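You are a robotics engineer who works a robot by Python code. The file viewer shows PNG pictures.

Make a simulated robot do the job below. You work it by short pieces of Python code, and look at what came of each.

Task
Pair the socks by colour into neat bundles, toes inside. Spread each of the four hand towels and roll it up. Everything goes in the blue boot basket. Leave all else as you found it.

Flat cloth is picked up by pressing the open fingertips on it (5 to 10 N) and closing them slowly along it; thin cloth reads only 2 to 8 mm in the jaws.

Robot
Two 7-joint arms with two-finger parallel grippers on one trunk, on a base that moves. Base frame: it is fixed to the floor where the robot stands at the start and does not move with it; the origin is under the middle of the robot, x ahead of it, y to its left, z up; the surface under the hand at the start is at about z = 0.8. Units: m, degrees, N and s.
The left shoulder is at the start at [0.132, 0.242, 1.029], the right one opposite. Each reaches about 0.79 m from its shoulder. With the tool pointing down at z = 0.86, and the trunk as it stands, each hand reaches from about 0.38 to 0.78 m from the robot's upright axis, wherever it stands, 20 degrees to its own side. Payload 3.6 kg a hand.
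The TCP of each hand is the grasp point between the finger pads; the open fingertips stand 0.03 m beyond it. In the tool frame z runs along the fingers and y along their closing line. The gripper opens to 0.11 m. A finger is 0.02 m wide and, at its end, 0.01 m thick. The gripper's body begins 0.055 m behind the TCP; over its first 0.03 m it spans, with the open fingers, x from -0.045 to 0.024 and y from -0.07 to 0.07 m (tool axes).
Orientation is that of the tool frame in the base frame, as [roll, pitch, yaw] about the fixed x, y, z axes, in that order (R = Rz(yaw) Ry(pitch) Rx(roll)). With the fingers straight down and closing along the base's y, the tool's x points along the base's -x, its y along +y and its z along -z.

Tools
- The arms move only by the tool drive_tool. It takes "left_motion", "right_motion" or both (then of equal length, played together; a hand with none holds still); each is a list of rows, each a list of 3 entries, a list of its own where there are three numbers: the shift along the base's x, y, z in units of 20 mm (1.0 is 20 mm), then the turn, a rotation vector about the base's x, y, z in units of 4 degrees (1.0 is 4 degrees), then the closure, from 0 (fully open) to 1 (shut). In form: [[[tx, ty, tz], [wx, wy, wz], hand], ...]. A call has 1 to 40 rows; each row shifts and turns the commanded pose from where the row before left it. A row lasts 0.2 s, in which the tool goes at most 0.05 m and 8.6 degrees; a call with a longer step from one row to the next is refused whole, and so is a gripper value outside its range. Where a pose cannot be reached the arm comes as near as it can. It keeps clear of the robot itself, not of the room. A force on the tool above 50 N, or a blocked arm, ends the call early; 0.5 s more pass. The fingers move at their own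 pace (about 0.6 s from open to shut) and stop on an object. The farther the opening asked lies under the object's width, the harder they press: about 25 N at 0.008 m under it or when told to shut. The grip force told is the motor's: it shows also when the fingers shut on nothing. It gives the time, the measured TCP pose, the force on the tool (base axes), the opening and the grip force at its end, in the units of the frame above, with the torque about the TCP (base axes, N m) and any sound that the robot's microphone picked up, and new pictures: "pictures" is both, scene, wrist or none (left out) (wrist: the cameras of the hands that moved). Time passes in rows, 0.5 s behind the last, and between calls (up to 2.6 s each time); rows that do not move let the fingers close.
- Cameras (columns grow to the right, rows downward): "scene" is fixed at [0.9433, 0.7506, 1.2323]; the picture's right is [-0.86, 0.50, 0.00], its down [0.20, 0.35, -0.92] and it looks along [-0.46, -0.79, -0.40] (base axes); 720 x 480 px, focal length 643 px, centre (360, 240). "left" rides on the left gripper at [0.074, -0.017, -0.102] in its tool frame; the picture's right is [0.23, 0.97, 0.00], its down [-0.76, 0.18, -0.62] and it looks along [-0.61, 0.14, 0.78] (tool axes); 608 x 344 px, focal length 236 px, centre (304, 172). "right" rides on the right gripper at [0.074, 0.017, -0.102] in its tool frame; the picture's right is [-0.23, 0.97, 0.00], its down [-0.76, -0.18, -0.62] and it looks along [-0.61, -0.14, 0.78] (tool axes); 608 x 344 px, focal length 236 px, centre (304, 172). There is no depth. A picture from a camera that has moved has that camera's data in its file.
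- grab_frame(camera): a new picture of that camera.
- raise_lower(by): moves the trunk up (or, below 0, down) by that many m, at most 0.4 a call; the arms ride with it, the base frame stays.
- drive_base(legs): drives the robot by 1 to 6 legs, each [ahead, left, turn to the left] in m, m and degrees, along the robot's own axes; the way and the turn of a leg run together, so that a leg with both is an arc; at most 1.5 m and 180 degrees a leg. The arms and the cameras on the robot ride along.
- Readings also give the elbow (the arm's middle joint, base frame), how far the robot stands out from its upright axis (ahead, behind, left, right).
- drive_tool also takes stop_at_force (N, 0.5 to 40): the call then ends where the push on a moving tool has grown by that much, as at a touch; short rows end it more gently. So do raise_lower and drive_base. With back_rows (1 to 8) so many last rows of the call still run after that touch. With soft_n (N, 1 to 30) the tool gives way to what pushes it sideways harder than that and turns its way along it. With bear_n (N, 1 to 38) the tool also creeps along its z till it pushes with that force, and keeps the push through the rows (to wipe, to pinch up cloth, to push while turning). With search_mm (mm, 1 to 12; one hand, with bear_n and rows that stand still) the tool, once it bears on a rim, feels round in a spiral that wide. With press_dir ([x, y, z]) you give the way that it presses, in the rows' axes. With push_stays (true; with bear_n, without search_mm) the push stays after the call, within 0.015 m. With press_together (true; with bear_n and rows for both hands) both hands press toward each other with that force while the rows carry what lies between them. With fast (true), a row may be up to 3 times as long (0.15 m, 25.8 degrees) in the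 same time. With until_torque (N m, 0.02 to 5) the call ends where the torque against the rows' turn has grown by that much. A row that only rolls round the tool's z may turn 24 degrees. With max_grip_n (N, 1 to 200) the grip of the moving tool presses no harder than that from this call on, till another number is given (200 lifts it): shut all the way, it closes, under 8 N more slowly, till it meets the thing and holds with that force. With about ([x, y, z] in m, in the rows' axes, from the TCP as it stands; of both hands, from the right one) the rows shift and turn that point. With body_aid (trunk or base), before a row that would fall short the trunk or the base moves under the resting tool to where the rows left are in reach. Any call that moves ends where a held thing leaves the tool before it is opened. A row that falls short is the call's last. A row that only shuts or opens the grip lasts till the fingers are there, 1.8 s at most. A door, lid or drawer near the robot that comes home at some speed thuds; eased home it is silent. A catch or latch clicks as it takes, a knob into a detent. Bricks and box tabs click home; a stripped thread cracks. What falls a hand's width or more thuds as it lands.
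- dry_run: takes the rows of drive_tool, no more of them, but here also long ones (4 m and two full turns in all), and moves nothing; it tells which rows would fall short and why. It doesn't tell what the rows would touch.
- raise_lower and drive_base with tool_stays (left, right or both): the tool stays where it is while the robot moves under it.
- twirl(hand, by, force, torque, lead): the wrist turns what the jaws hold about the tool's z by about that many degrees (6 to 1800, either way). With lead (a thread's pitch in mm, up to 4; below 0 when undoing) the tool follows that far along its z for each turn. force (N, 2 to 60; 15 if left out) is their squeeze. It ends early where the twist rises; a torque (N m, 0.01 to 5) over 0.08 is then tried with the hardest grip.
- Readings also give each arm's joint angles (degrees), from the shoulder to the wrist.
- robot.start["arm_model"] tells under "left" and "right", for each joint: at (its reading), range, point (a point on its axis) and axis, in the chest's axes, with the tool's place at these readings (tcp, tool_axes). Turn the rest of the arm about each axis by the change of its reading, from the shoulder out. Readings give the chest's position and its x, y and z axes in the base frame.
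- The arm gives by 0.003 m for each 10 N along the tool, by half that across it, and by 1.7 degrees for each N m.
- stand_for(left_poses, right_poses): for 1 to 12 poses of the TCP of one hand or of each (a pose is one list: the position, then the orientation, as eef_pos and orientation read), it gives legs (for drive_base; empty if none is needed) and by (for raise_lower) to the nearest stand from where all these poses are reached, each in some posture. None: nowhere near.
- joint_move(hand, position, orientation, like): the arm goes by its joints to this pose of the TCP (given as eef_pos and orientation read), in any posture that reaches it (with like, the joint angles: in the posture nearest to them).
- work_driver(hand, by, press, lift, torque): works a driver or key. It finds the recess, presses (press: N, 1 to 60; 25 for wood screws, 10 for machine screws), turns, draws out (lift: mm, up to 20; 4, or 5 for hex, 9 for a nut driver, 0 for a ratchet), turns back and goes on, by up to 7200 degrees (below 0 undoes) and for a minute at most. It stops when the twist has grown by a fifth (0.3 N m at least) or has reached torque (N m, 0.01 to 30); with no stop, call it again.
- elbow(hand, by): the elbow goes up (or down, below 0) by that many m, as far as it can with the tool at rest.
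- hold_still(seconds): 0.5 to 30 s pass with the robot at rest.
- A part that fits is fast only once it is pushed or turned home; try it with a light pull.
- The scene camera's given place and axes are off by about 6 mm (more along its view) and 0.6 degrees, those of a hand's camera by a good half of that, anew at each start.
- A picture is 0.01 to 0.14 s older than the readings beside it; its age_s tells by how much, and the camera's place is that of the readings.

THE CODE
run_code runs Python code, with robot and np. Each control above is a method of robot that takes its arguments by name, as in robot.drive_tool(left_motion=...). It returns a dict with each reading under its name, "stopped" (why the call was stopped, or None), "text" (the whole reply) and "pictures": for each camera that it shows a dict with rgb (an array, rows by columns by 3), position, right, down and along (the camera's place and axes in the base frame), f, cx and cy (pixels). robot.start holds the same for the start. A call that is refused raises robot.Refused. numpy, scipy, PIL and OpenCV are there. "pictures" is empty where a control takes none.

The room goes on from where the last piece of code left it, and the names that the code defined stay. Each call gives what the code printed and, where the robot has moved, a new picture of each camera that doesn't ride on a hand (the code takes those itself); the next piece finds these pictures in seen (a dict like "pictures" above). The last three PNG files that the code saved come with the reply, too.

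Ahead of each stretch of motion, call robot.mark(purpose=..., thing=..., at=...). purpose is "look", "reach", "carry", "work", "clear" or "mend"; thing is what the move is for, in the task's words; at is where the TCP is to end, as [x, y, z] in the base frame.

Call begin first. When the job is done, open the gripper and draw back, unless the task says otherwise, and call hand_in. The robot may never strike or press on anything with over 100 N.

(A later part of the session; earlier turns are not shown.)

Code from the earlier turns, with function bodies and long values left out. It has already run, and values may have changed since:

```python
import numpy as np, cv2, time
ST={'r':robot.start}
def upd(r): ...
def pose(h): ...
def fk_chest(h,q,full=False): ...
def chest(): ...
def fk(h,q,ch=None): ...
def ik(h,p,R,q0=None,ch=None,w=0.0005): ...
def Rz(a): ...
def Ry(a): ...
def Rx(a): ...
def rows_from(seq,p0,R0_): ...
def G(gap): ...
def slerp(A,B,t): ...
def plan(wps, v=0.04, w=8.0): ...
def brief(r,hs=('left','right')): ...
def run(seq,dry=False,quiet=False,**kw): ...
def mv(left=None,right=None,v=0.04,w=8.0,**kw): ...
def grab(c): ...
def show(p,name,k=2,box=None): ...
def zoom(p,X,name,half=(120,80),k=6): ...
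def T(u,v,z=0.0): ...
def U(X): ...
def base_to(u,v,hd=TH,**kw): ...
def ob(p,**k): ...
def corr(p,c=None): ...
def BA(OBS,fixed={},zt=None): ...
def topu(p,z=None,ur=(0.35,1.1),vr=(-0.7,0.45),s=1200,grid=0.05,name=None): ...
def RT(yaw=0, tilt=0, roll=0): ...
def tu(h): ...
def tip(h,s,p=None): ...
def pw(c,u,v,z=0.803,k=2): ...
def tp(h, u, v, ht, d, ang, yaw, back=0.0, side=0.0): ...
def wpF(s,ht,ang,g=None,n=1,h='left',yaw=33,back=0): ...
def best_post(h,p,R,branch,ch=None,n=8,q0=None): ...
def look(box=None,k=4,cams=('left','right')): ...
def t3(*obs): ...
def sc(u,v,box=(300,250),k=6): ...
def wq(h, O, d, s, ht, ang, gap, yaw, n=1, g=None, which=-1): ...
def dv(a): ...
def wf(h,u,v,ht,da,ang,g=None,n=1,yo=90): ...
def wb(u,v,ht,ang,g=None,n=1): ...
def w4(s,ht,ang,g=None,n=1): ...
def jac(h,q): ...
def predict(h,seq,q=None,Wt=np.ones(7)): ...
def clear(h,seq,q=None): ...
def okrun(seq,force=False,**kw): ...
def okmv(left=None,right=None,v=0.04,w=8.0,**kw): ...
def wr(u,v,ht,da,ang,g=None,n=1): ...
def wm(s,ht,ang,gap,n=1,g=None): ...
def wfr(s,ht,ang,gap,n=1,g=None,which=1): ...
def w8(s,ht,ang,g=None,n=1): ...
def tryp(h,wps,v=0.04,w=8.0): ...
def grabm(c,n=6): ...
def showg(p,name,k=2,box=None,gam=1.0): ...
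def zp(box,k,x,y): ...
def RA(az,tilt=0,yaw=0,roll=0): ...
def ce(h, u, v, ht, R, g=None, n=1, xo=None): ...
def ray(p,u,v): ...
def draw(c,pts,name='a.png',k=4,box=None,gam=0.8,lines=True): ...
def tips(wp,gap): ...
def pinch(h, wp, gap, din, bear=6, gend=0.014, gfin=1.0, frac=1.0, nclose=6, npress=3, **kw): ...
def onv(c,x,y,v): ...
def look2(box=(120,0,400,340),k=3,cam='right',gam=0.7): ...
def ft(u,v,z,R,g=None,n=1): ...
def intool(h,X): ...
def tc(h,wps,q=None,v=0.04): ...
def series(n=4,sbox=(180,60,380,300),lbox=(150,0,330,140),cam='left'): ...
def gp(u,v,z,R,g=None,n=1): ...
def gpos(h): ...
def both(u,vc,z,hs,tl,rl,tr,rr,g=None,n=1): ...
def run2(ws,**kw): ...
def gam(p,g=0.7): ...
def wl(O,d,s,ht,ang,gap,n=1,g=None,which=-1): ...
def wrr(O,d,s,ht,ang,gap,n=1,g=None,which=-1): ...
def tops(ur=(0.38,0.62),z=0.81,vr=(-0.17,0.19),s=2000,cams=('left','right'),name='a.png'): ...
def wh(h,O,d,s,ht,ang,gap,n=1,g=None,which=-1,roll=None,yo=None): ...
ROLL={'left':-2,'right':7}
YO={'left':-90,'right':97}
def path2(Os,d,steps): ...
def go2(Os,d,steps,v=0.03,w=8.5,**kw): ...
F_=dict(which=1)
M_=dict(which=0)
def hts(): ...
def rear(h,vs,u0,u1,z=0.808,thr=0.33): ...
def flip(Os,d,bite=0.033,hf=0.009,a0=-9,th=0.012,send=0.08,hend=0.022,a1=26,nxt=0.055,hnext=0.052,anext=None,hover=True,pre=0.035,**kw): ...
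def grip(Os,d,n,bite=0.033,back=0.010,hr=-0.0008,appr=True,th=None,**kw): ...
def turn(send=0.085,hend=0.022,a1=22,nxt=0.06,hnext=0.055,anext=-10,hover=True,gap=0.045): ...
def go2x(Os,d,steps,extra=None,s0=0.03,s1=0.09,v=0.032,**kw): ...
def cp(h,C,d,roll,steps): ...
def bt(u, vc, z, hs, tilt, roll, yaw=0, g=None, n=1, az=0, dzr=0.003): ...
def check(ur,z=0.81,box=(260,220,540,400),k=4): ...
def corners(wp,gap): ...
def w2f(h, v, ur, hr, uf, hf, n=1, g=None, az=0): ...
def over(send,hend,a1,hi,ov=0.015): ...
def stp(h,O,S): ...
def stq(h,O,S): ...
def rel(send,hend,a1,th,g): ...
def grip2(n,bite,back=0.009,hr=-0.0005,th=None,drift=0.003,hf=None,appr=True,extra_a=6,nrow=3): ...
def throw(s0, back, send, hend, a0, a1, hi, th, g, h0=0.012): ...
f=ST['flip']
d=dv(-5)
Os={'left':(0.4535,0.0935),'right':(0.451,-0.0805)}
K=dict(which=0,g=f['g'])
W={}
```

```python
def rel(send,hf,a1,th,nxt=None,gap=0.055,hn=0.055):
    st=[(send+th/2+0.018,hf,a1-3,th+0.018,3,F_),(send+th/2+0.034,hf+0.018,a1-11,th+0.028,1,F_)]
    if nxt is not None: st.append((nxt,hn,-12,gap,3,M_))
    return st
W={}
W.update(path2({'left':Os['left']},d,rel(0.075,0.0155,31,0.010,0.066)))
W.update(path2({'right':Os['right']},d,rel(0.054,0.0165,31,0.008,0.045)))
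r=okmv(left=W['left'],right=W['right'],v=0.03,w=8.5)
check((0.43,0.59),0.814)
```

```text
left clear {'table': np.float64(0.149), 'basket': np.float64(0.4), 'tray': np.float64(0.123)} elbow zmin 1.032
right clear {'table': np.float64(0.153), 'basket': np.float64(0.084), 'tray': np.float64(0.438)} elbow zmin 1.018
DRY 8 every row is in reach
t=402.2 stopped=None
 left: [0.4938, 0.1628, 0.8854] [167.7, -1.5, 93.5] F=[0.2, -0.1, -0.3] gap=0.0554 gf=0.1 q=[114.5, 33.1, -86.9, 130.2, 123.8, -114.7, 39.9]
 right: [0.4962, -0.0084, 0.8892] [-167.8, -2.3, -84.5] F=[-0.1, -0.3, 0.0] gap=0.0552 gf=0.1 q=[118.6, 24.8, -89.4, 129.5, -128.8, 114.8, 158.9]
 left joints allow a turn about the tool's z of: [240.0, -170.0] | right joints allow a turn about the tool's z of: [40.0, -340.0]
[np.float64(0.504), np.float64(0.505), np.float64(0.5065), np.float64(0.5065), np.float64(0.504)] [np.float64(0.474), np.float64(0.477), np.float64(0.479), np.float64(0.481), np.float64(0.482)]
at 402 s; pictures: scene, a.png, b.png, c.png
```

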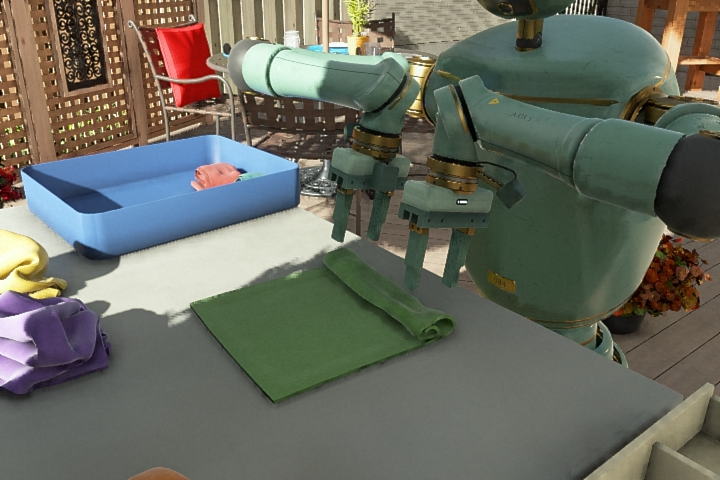

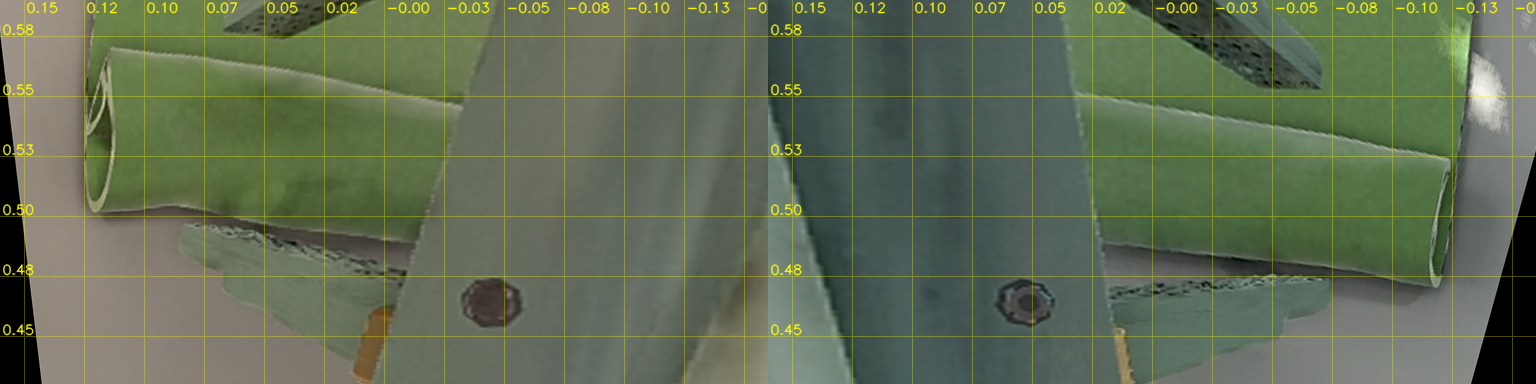

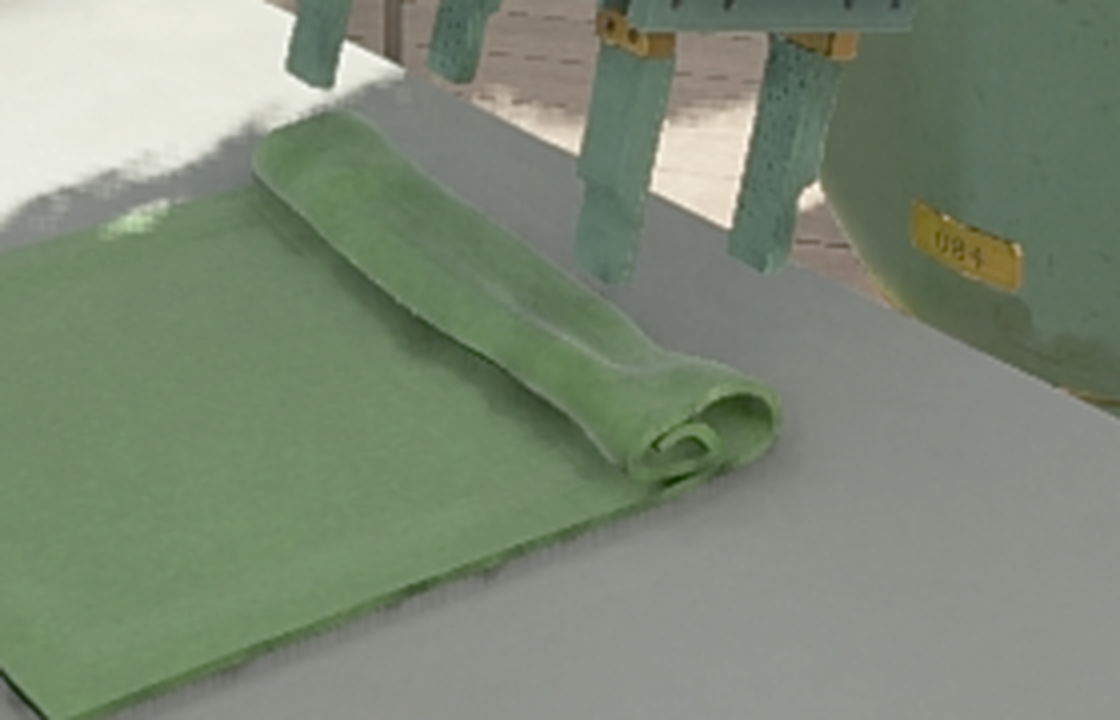

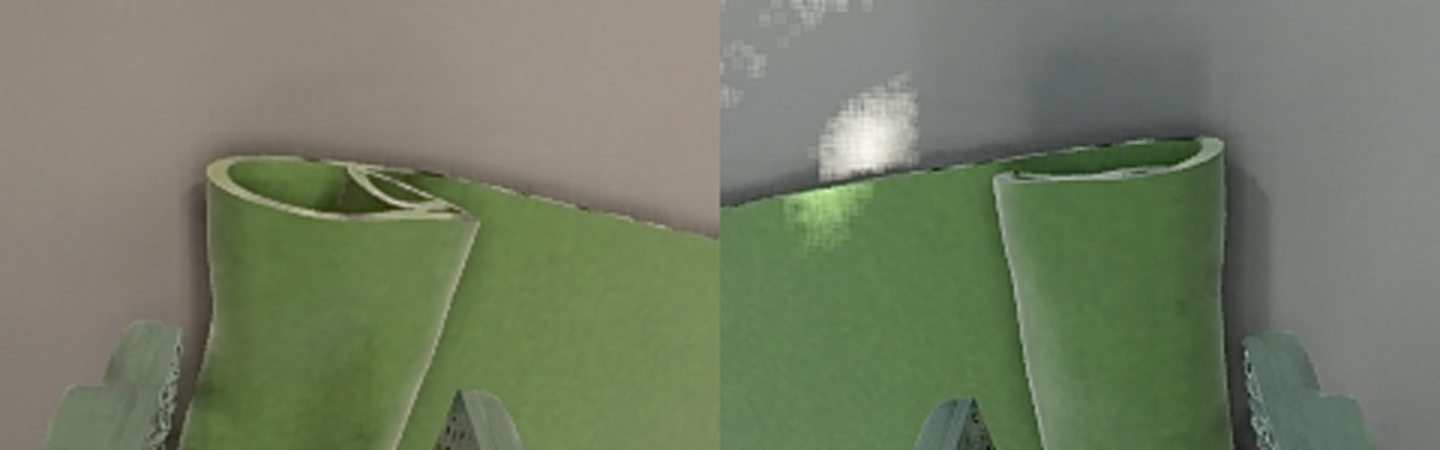

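```python
d=dv(-7); ROLL.update(left=2,right=-1); YO.update(left=-90,right=92)
Os={'left':(0.505,0.088),'right':(0.479,-0.084)}
W={}
for h,b,dz in (('left',0.049,-0.0003),('right',0.040,0.001)):
    W.update(path2({h:Os[h]},d,grip2(4,b,hr=-0.0005+dz,hf=0.0105+dz,th=0.014)))
robot.mark(purpose='work',thing='green hand towel',at=list(W['right'][-1][0]))
r=okmv(left=W['left'],right=W['right'],v=0.03,w=8.5)
hts()
check((0.46,0.62),0.814)
```

```text
left clear {'table': np.float64(0.152), 'basket': np.float64(0.416), 'tray': np.float64(0.093)} elbow zmin 1.012
right clear {'table': np.float64(0.16), 'basket': np.float64(0.112), 'tray': np.float64(0.427)} elbow zmin 1.048
DRY 11 every row is in reach
t=405.5 stopped=None
 left: [0.5167, 0.1625, 0.8391] [163.0, -2.4, 91.5] F=[-0.5, -0.5, 2.0] gap=0.0126 gf=21.1 q=[105.6, 32.5, -88.3, 129.2, 109.3, -115.0, 36.8]
 right: [0.5064, -0.0107, 0.8419] [-160.9, -1.6, -86.4] F=[-0.4, 0.1, 2.3] gap=0.0162 gf=21.4 q=[114.9, 24.3, -96.9, 132.8, -142.2, 112.3, 166.5]
 left joints allow a turn about the tool's z of: [230.0, -140.0] | right joints allow a turn about the tool's z of: [20.0, -360.0]
left rear [0.5381 0.0843 0.0076] front [0.55   0.0827 0.0113]
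right rear [ 0.5012 -0.0874  0.0069] front [ 0.5164 -0.0885  0.0122]
[np.float64(0.531), np.float64(0.534), np.float64(0.54), np.float64(0.542), np.float64(0.5415)] [np.float64(0.496), np.float64(0.5015), np.float64(0.5035), np.float64(0.504), np.float64(0.507)]
at 405 s; pictures: scene, a.png, b.png, c.png
```

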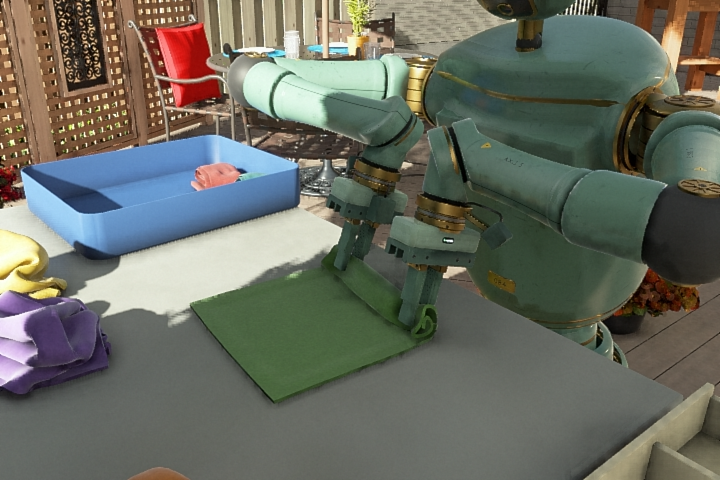

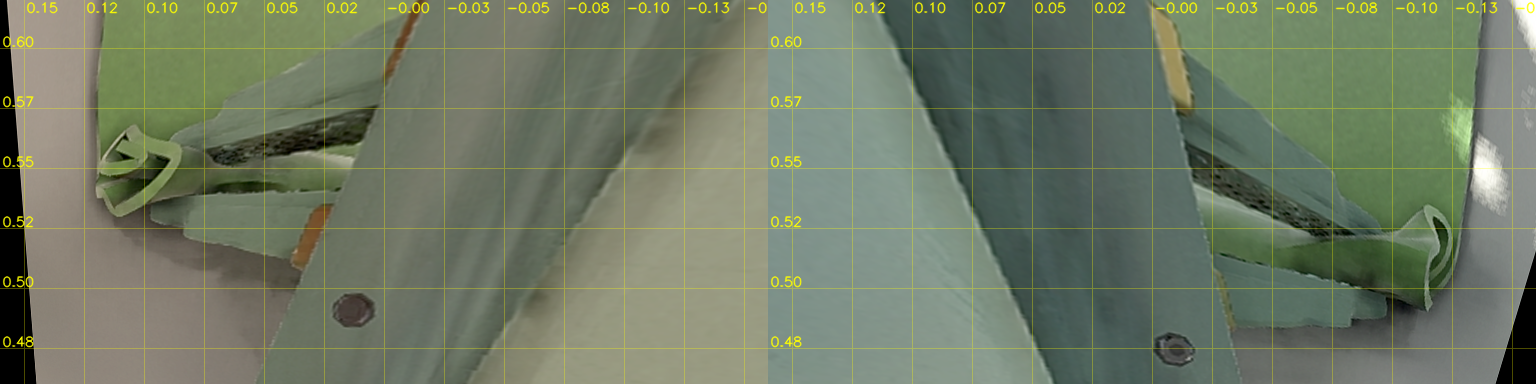

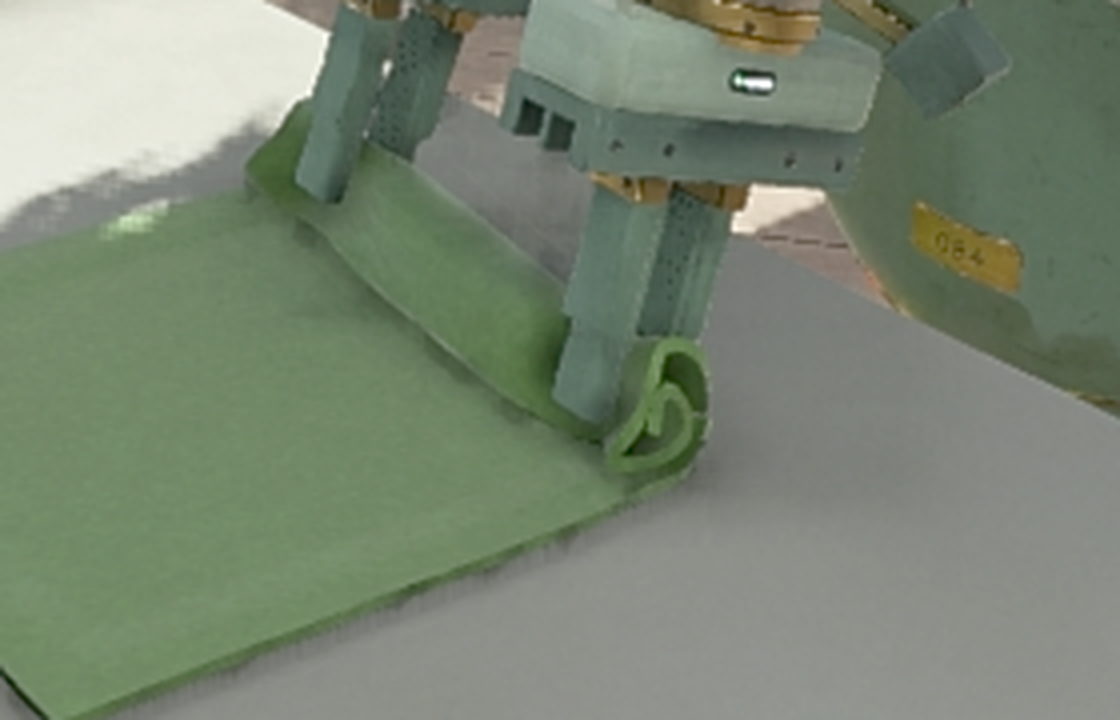

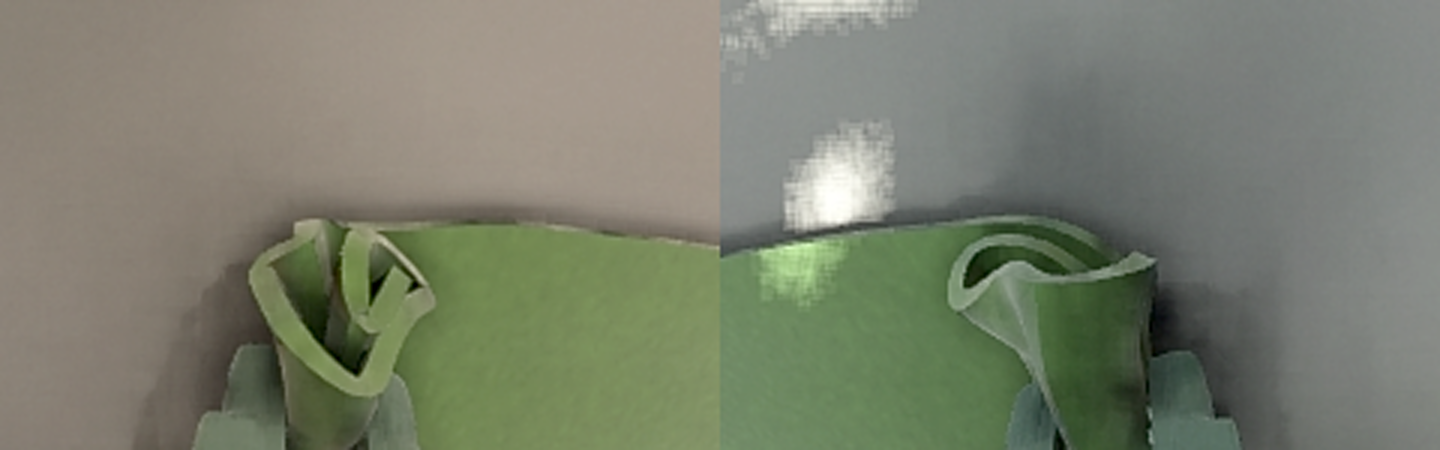

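```python
f=ST['flip']; ROLL.update(left=1); YO.update(right=91)
W={}; bk=0.04
for h,s0,se,th_ in (('left',0.040,0.073,0.0126),('right',0.030,0.071,0.016)):
    W.update(path2({h:Os[h]},d,throw(s0,bk,se,0.021,-18,32,0.040,th_,f['g'],h0=0.014)))
r=okmv(left=W['left'],right=W['right'],v=0.03,w=8.5)
hts()
check((0.45,0.61),0.814)
```

```text
left clear {'table': np.float64(0.16), 'basket': np.float64(0.394), 'tray': np.float64(0.1)} elbow zmin 1.02
right clear {'table': np.float64(0.152), 'basket': np.float64(0.081), 'tray': np.float64(0.429)} elbow zmin 1.015
DRY 11 every row is in reach
t=408.9 stopped=None
 left: [0.5344, 0.1643, 0.8446] [-148.5, -1.0, 91.9] F=[-0.6, -0.9, -0.1] gap=0.0124 gf=15.7 q=[113.2, 21.4, -100.4, 87.2, 163.8, -122.7, 11.7]
 right: [0.5337, -0.0094, 0.8509] [147.9, -0.6, -87.2] F=[-1.4, 0.6, 0.8] gap=0.0107 gf=14.3 q=[106.0, 24.4, -89.5, 94.1, -102.8, 121.3, 125.8]
 left joints allow a turn about the tool's z of: [0.0, 0.0] | right joints allow a turn about the tool's z of: [70.0, -300.0]
left rear [0.5322 0.0854 0.0213] front [0.5427 0.0843 0.0148]
right rear [ 0.5059 -0.0873  0.0243] front [ 0.5149 -0.0882  0.0186]
[np.float64(0.521), np.float64(0.516), np.float64(0.5165), np.float64(0.5305), np.float64(0.5335)] [np.float64(0.5045), np.float64(0.494), np.float64(0.4795), np.float64(0.5), np.float64(0.5025)]
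at 409 s; pictures: scene, a.png, b.png, c.png
```

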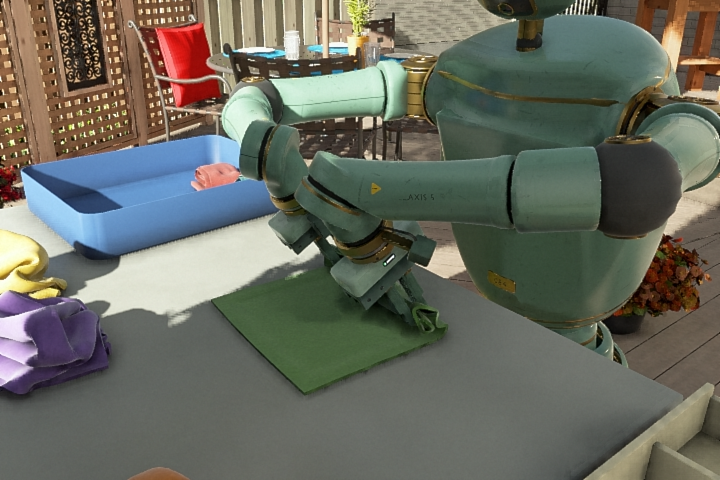

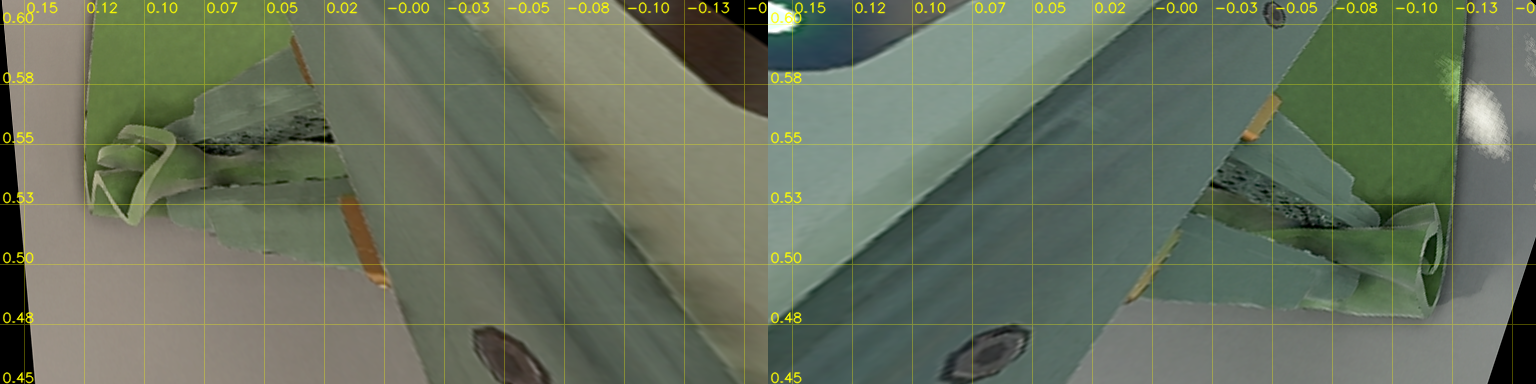

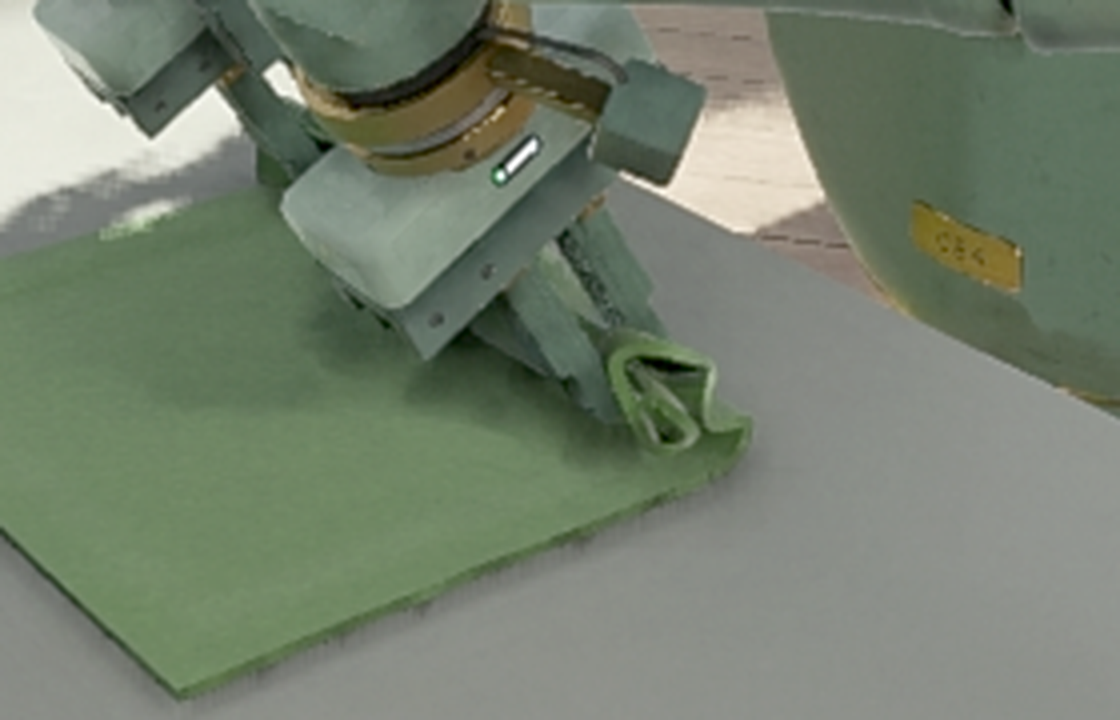

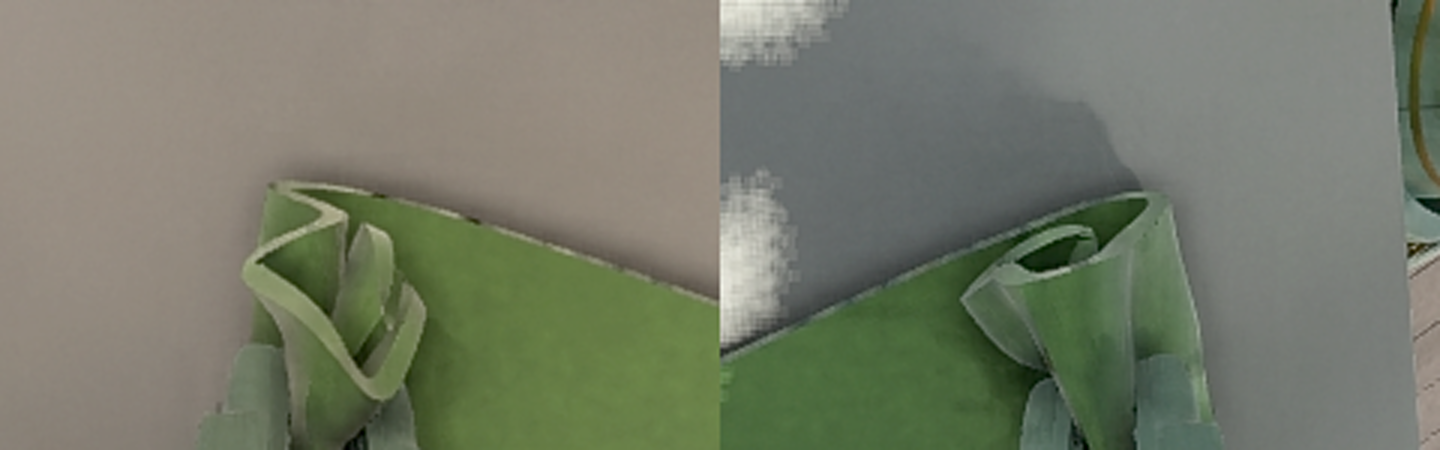

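```python
W={}
W.update(path2({'left':Os['left']},d,rel(0.033,0.016,30,0.0124,0.03,gap=0.06,hn=0.06)))
W.update(path2({'right':Os['right']},d,rel(0.031,0.018,30,0.011,0.025,gap=0.06,hn=0.06)))
r=okmv(left=W['left'],right=W['right'],v=0.03,w=8.5)
check((0.45,0.61),0.816)
```

```text
left clear {'table': np.float64(0.151), 'basket': np.float64(0.398), 'tray': np.float64(0.14)} elbow zmin 1.048
right clear {'table': np.float64(0.156), 'basket': np.float64(0.083), 'tray': np.float64(0.447)} elbow zmin 1.018
DRY 8 every row is in reach
t=411.0 stopped=None
 left: [0.5109, 0.1618, 0.8926] [168.6, -0.9, 91.9] F=[0.3, -0.1, -0.1] gap=0.0596 gf=0.0 q=[120.7, 33.0, -92.0, 126.1, 123.4, -106.7, 30.6]
 right: [0.5049, -0.012, 0.8932] [-167.8, -0.7, -87.8] F=[0.5, -0.2, 0.2] gap=0.0598 gf=0.0 q=[117.9, 26.5, -87.9, 128.9, -129.2, 115.5, 159.8]
 left joints allow a turn about the tool's z of: [230.0, -180.0] | right joints allow a turn about the tool's z of: [40.0, -340.0]
[np.float64(0.496), np.float64(0.4965), np.float64(0.496), np.float64(0.495), np.float64(0.5105)] [np.float64(0.4665), np.float64(0.467), np.float64(0.4685), np.float64(0.47), np.float64(0.482)]
at 411 s; pictures: scene, a.png, b.png, c.png
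```

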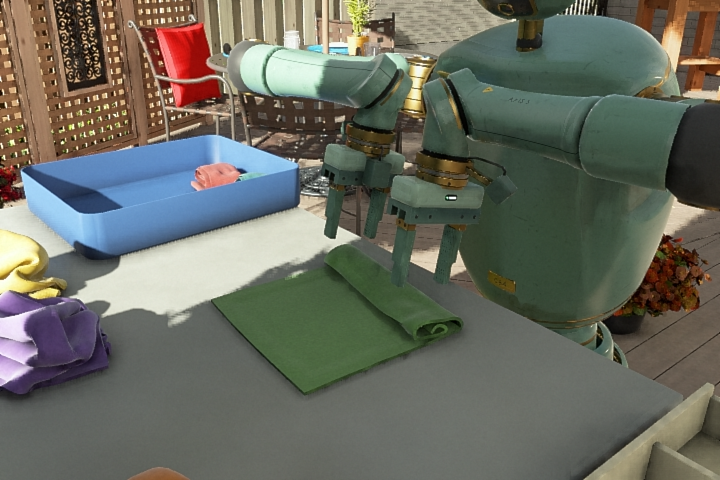

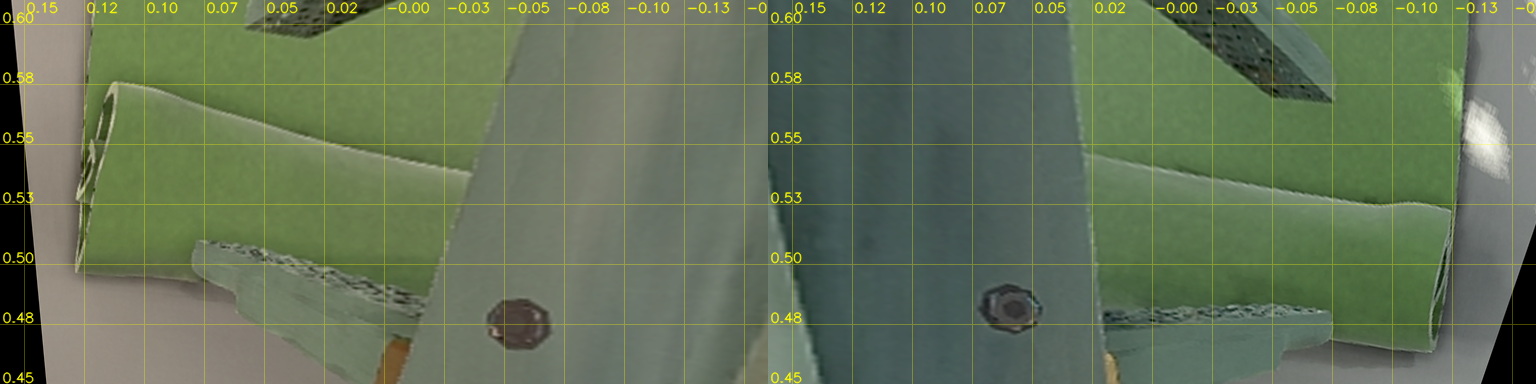

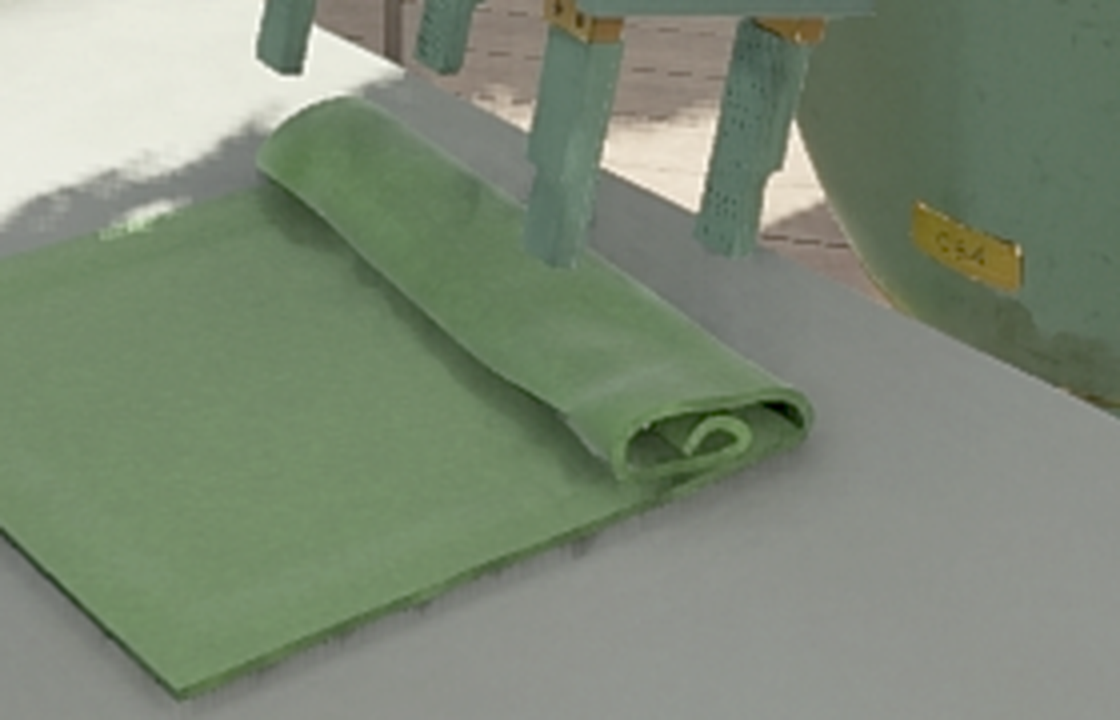

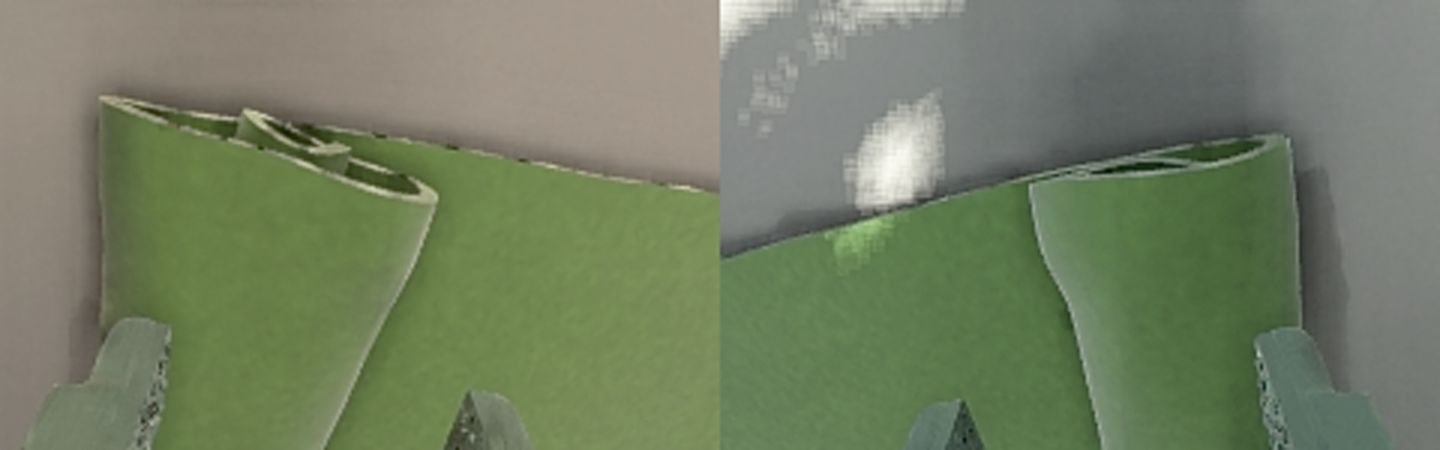

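```python
d=dv(-8); ROLL.update(left=0,right=-1); YO.update(left=-90,right=93)
Os={'left':(0.495,0.088),'right':(0.468,-0.082)}
W={}
for h,b,dz,hf,th_ in (('left',0.056,-0.0005,0.0092,0.014),('right',0.046,0.0008,0.0115,0.015)):
    W.update(path2({h:Os[h]},d,grip2(4,b,hr=-0.0007+dz,hf=hf,th=th_,extra_a=9,back=0.007)))
robot.mark(purpose='work',thing='green hand towel',at=list(W['right'][-1][0]))
r=okmv(left=W['left'],right=W['right'],v=0.03,w=8.5)
hts()
check((0.46,0.62),0.816)
```

```text
left clear {'table': np.float64(0.156), 'basket': np.float64(0.422), 'tray': np.float64(0.117)} elbow zmin 1.036
right clear {'table': np.float64(0.157), 'basket': np.float64(0.109), 'tray': np.float64(0.423)} elbow zmin 1.044
DRY 12 every row is in reach
t=414.4 stopped=None
 left: [0.5126, 0.1613, 0.8367] [161.6, -0.3, 90.2] F=[-0.7, -1.2, 1.6] gap=0.013 gf=20.8 q=[111.6, 34.0, -95.3, 131.4, 103.6, -103.8, 33.2]
 right: [0.4998, -0.0092, 0.8414] [-158.6, -2.5, -86.7] F=[-0.6, 0.8, 2.8] gap=0.012 gf=14.3 q=[115.4, 22.3, -98.0, 134.2, -145.0, 114.6, 168.7]
 left joints allow a turn about the tool's z of: [210.0, -140.0] | right joints allow a turn about the tool's z of: [20.0, -360.0]
left rear [0.5342 0.0825 0.0052] front [0.5464 0.0807 0.0093]
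right rear [ 0.498  -0.0856  0.0073] front [ 0.5092 -0.0865  0.0117]
[np.float64(0.5415), np.float64(0.5315), np.float64(0.5365), np.float64(0.5355), np.float64(0.5365)] [np.float64(0.4965), np.float64(0.4995), np.float64(0.488), np.float64(0.503), np.float64(0.505)]
at 414 s; pictures: scene, a.png, b.png, c.png
```

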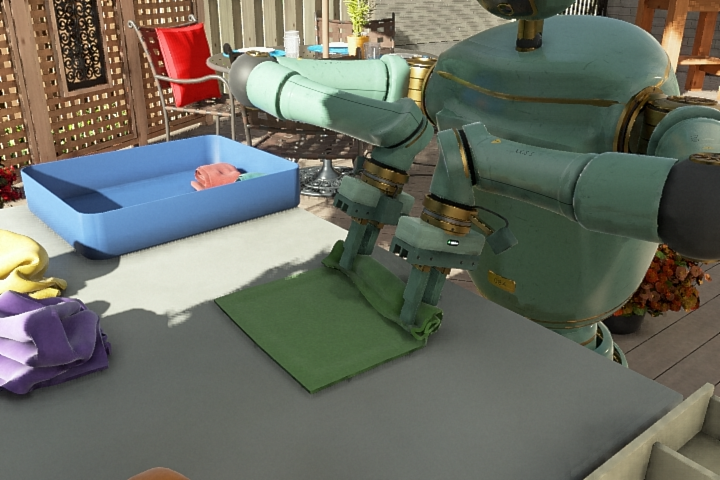

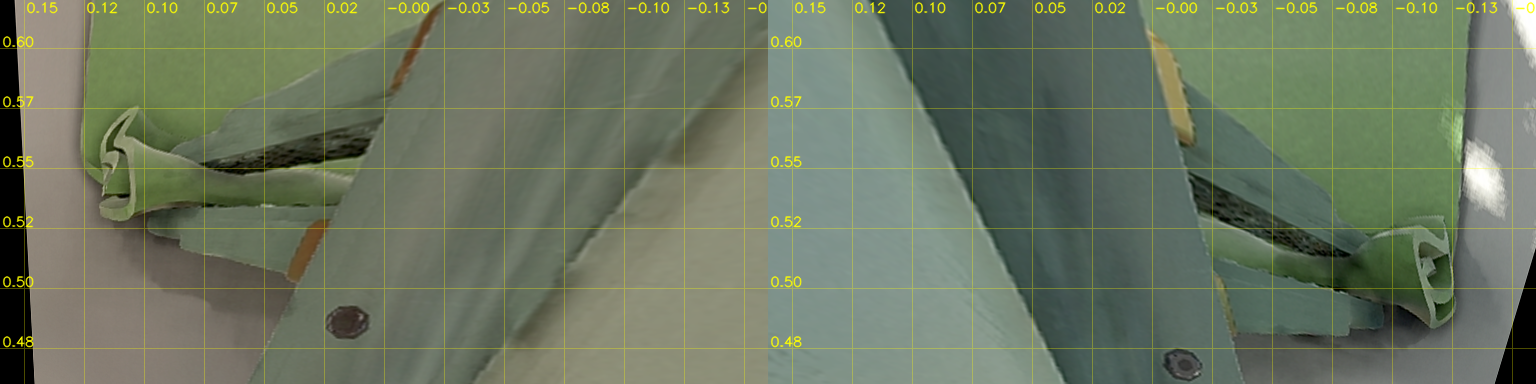

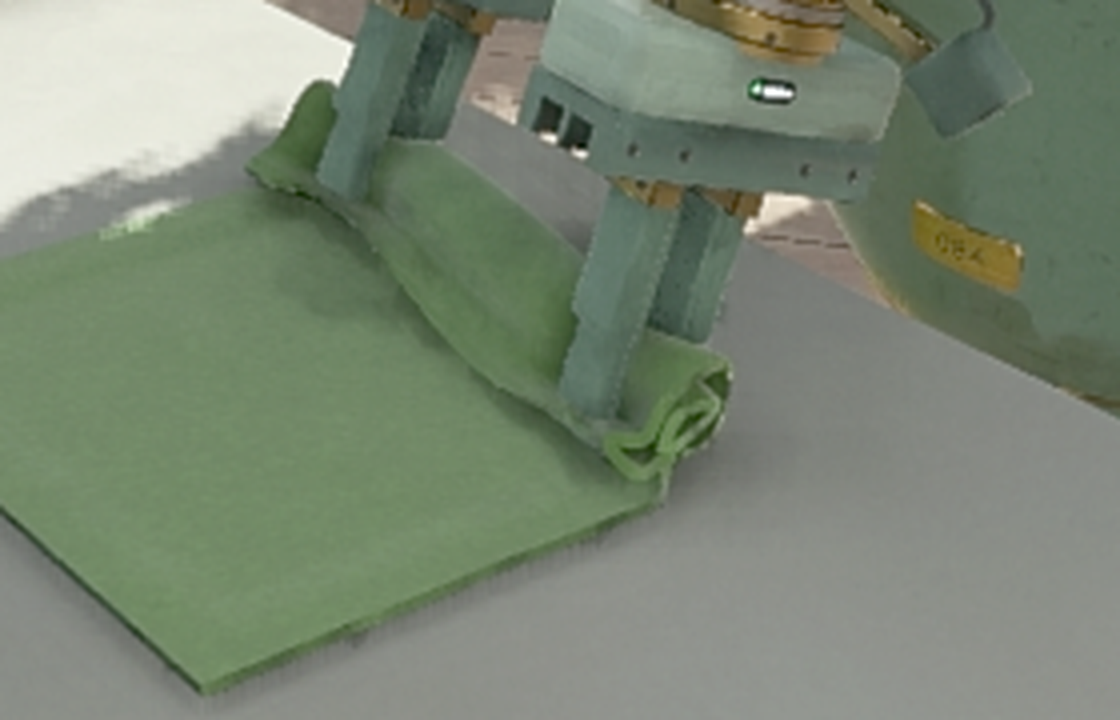

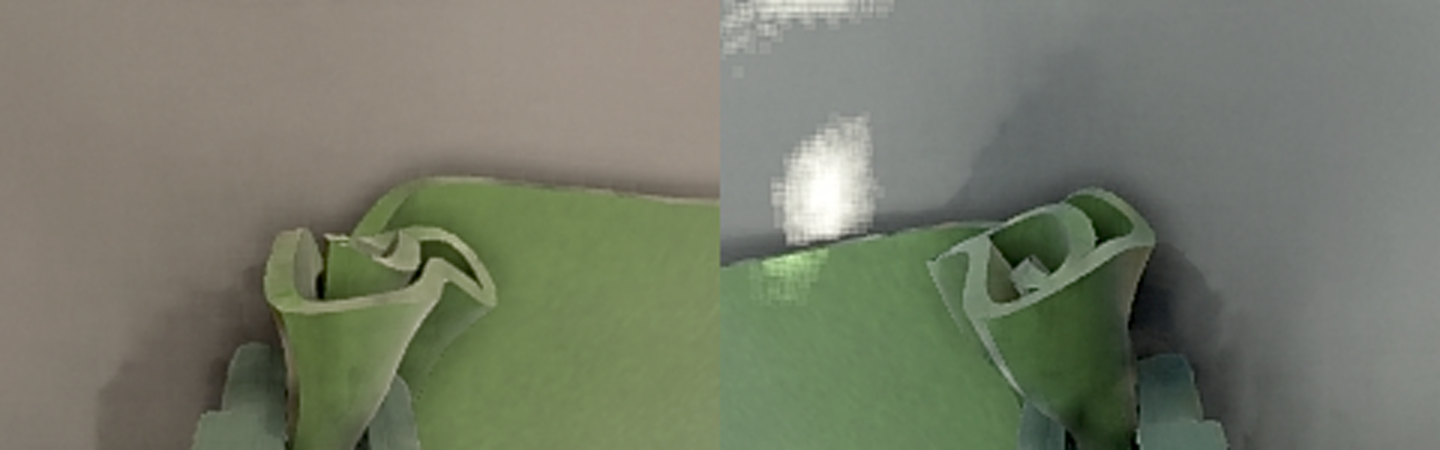

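```python
f=ST['flip']; K=dict(which=0,g=f['g'])
def pth(h,S,th,g,az=0): return [wh(h,(0,v),dv(0),u,ht,a,th,n,g,0,roll=ROLL[h],yo=yo) for u,v,ht,a,yo,n in S]
ROLL.update(left=-1,right=-1)
L=pth('left',[(0.505,0.084,0.013,-12,-94,2),(0.473,0.0858,0.018,2,-90,2),(0.474,0.0858,0.030,16,-90,2),(0.480,0.0858,0.029,28,-90,2),(0.492,0.0855,0.023,31,-90,1),(0.505,0.085,0.017,32,-90,2)],0.013,f['g'])
Rr=pth('right',[(0.479,-0.0855,0.013,-12,88,2),(0.456,-0.0845,0.017,2,92,2),(0.457,-0.0845,0.026,16,91,2),(0.461,-0.0845,0.026,28,90,2),(0.471,-0.0845,0.022,31,90,1),(0.483,-0.0845,0.018,32,90,2)],0.012,f['g'])
r=okmv(left=L,right=Rr,v=0.03,w=8.5)
hts()
check((0.42,0.58),0.816)
```

```text
left clear {'table': np.float64(0.145), 'basket': np.float64(0.416), 'tray': np.float64(0.124)} elbow zmin 1.04
right clear {'table': np.float64(0.149), 'basket': np.float64(0.082), 'tray': np.float64(0.429)} elbow zmin 1.016
DRY 11 every row is in reach
t=417.0 stopped=None
 left: [0.5023, 0.1624, 0.8447] [-148.0, 0.7, 98.7] F=[-1.9, -1.5, 2.9] gap=0.0126 gf=14.3 q=[111.6, 27.4, -97.9, 97.3, 160.4, -115.3, 17.4]
 right: [0.5056, -0.0093, 0.847] [147.8, -1.0, -81.3] F=[-1.2, 1.7, -0.2] gap=0.0111 gf=12.0 q=[106.9, 23.6, -91.5, 99.3, -101.4, 119.7, 126.2]
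 left joints allow a turn about the tool's z of: [210.0, -170.0] | right joints allow a turn about the tool's z of: [70.0, -300.0]
left rear [0.4997 0.0852 0.0216] front [0.5104 0.0851 0.0149]
right rear [ 0.4778 -0.0852  0.0206] front [ 0.4872 -0.0853  0.0147]
[np.float64(0.484), np.float64(0.482), np.float64(0.4915), np.float64(0.497), np.float64(0.499)] [np.float64(0.452), np.float64(0.454), np.float64(0.4595), np.float64(0.4705), np.float64(0.4725)]
at 417 s; pictures: scene, a.png, b.png, c.png
```

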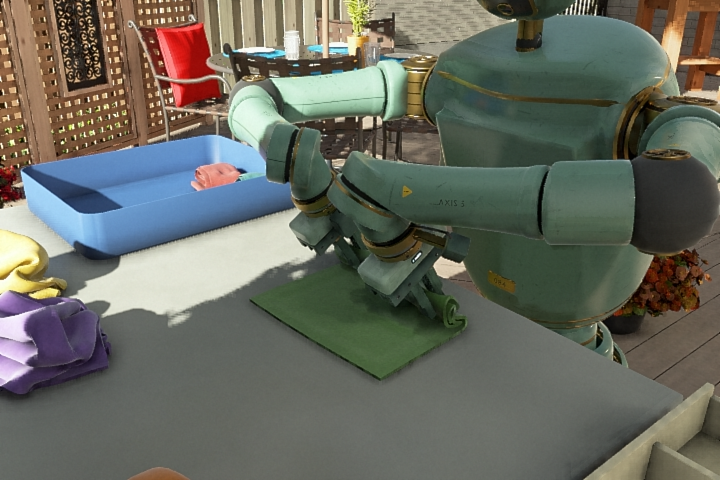

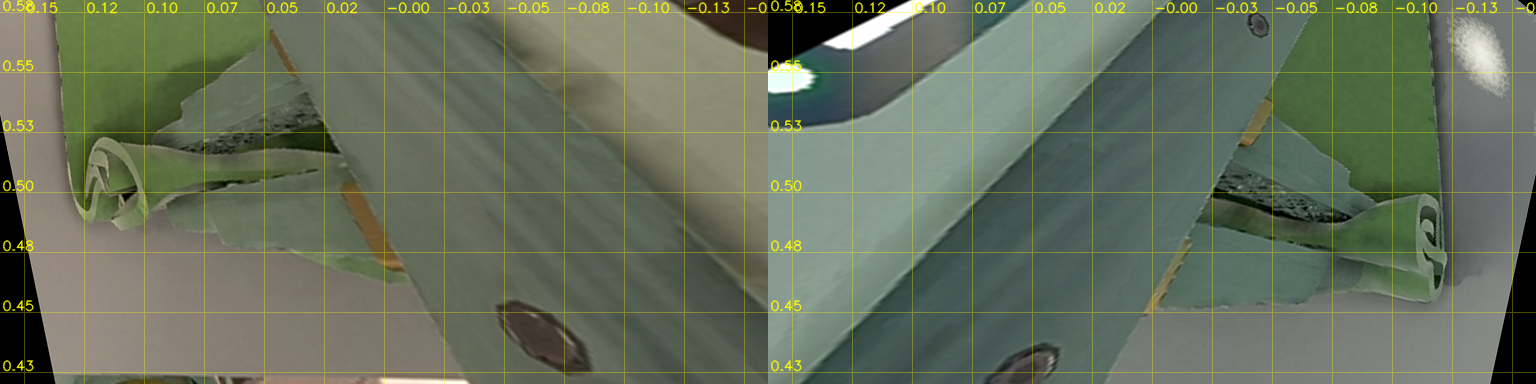

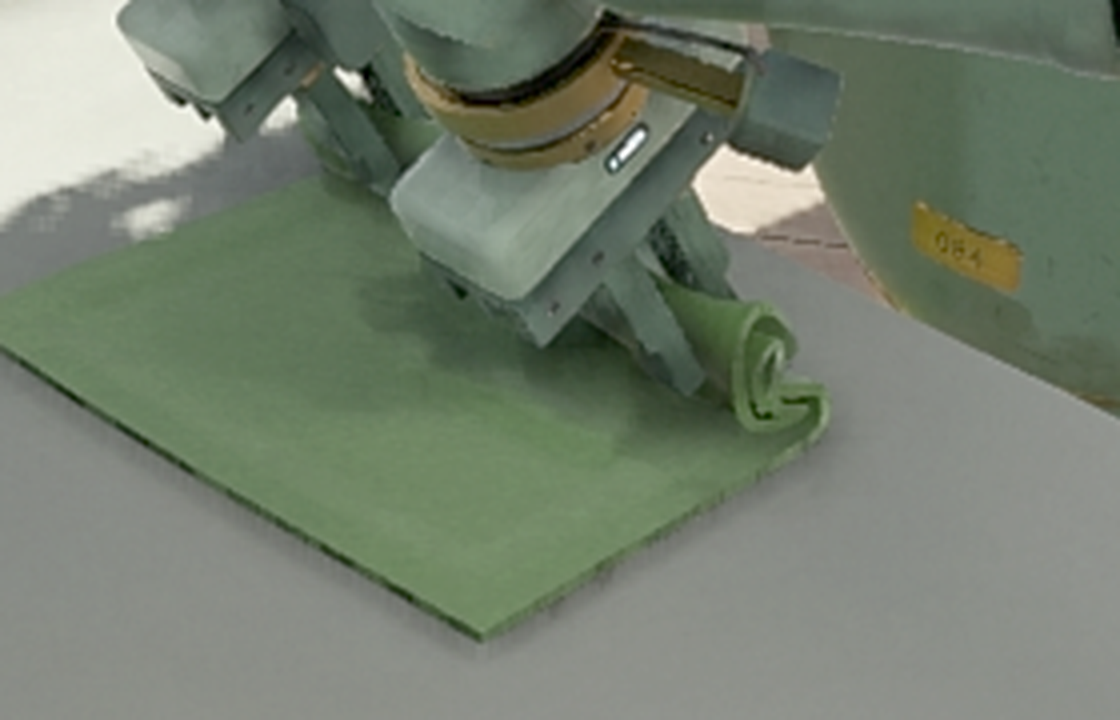

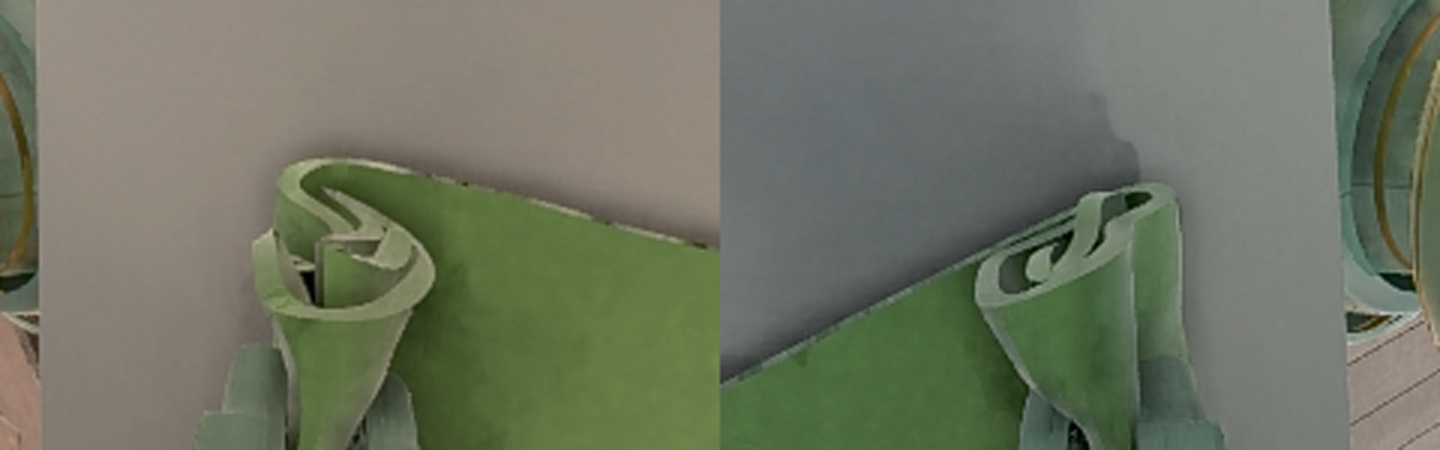

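```python
d=dv(0); W={}
W.update(path2({'left':(0.505,0.085)},d,rel(0,0.0155,31,0.0126,-0.005,gap=0.065,hn=0.062)))
W.update(path2({'right':(0.483,-0.0845)},d,rel(0,0.0165,31,0.011,-0.005,gap=0.065,hn=0.062)))
r=okmv(left=W['left'],right=W['right'],v=0.03,w=8.5)
check((0.42,0.58),0.817)
```

```text
left clear {'table': np.float64(0.15), 'basket': np.float64(0.417), 'tray': np.float64(0.125)} elbow zmin 1.041
right clear {'table': np.float64(0.152), 'basket': np.float64(0.088), 'tray': np.float64(0.431)} elbow zmin 1.022
DRY 8 every row is in reach
t=419.1 stopped=None
 left: [0.4755, 0.1585, 0.892] [167.8, 1.6, 98.2] F=[-0.1, -0.1, -0.2] gap=0.0649 gf=0.0 q=[123.4, 34.0, -93.3, 134.0, 122.4, -103.4, 42.7]
 right: [0.4801, -0.0122, 0.8951] [-168.1, -1.5, -78.3] F=[-0.2, -0.3, 0.2] gap=0.0651 gf=0.1 q=[119.3, 25.9, -87.7, 133.3, -126.6, 113.3, 156.4]
 left joints allow a turn about the tool's z of: [250.0, -160.0] | right joints allow a turn about the tool's z of: [40.0, -340.0]
[np.float64(0.4775), np.float64(0.4795), np.float64(0.4805), np.float64(0.4805), np.float64(0.4795)] [np.float64(0.467), np.float64(0.468), np.float64(0.469), np.float64(0.47), np.float64(0.47)]
at 419 s; pictures: scene, a.png, b.png, c.png
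```

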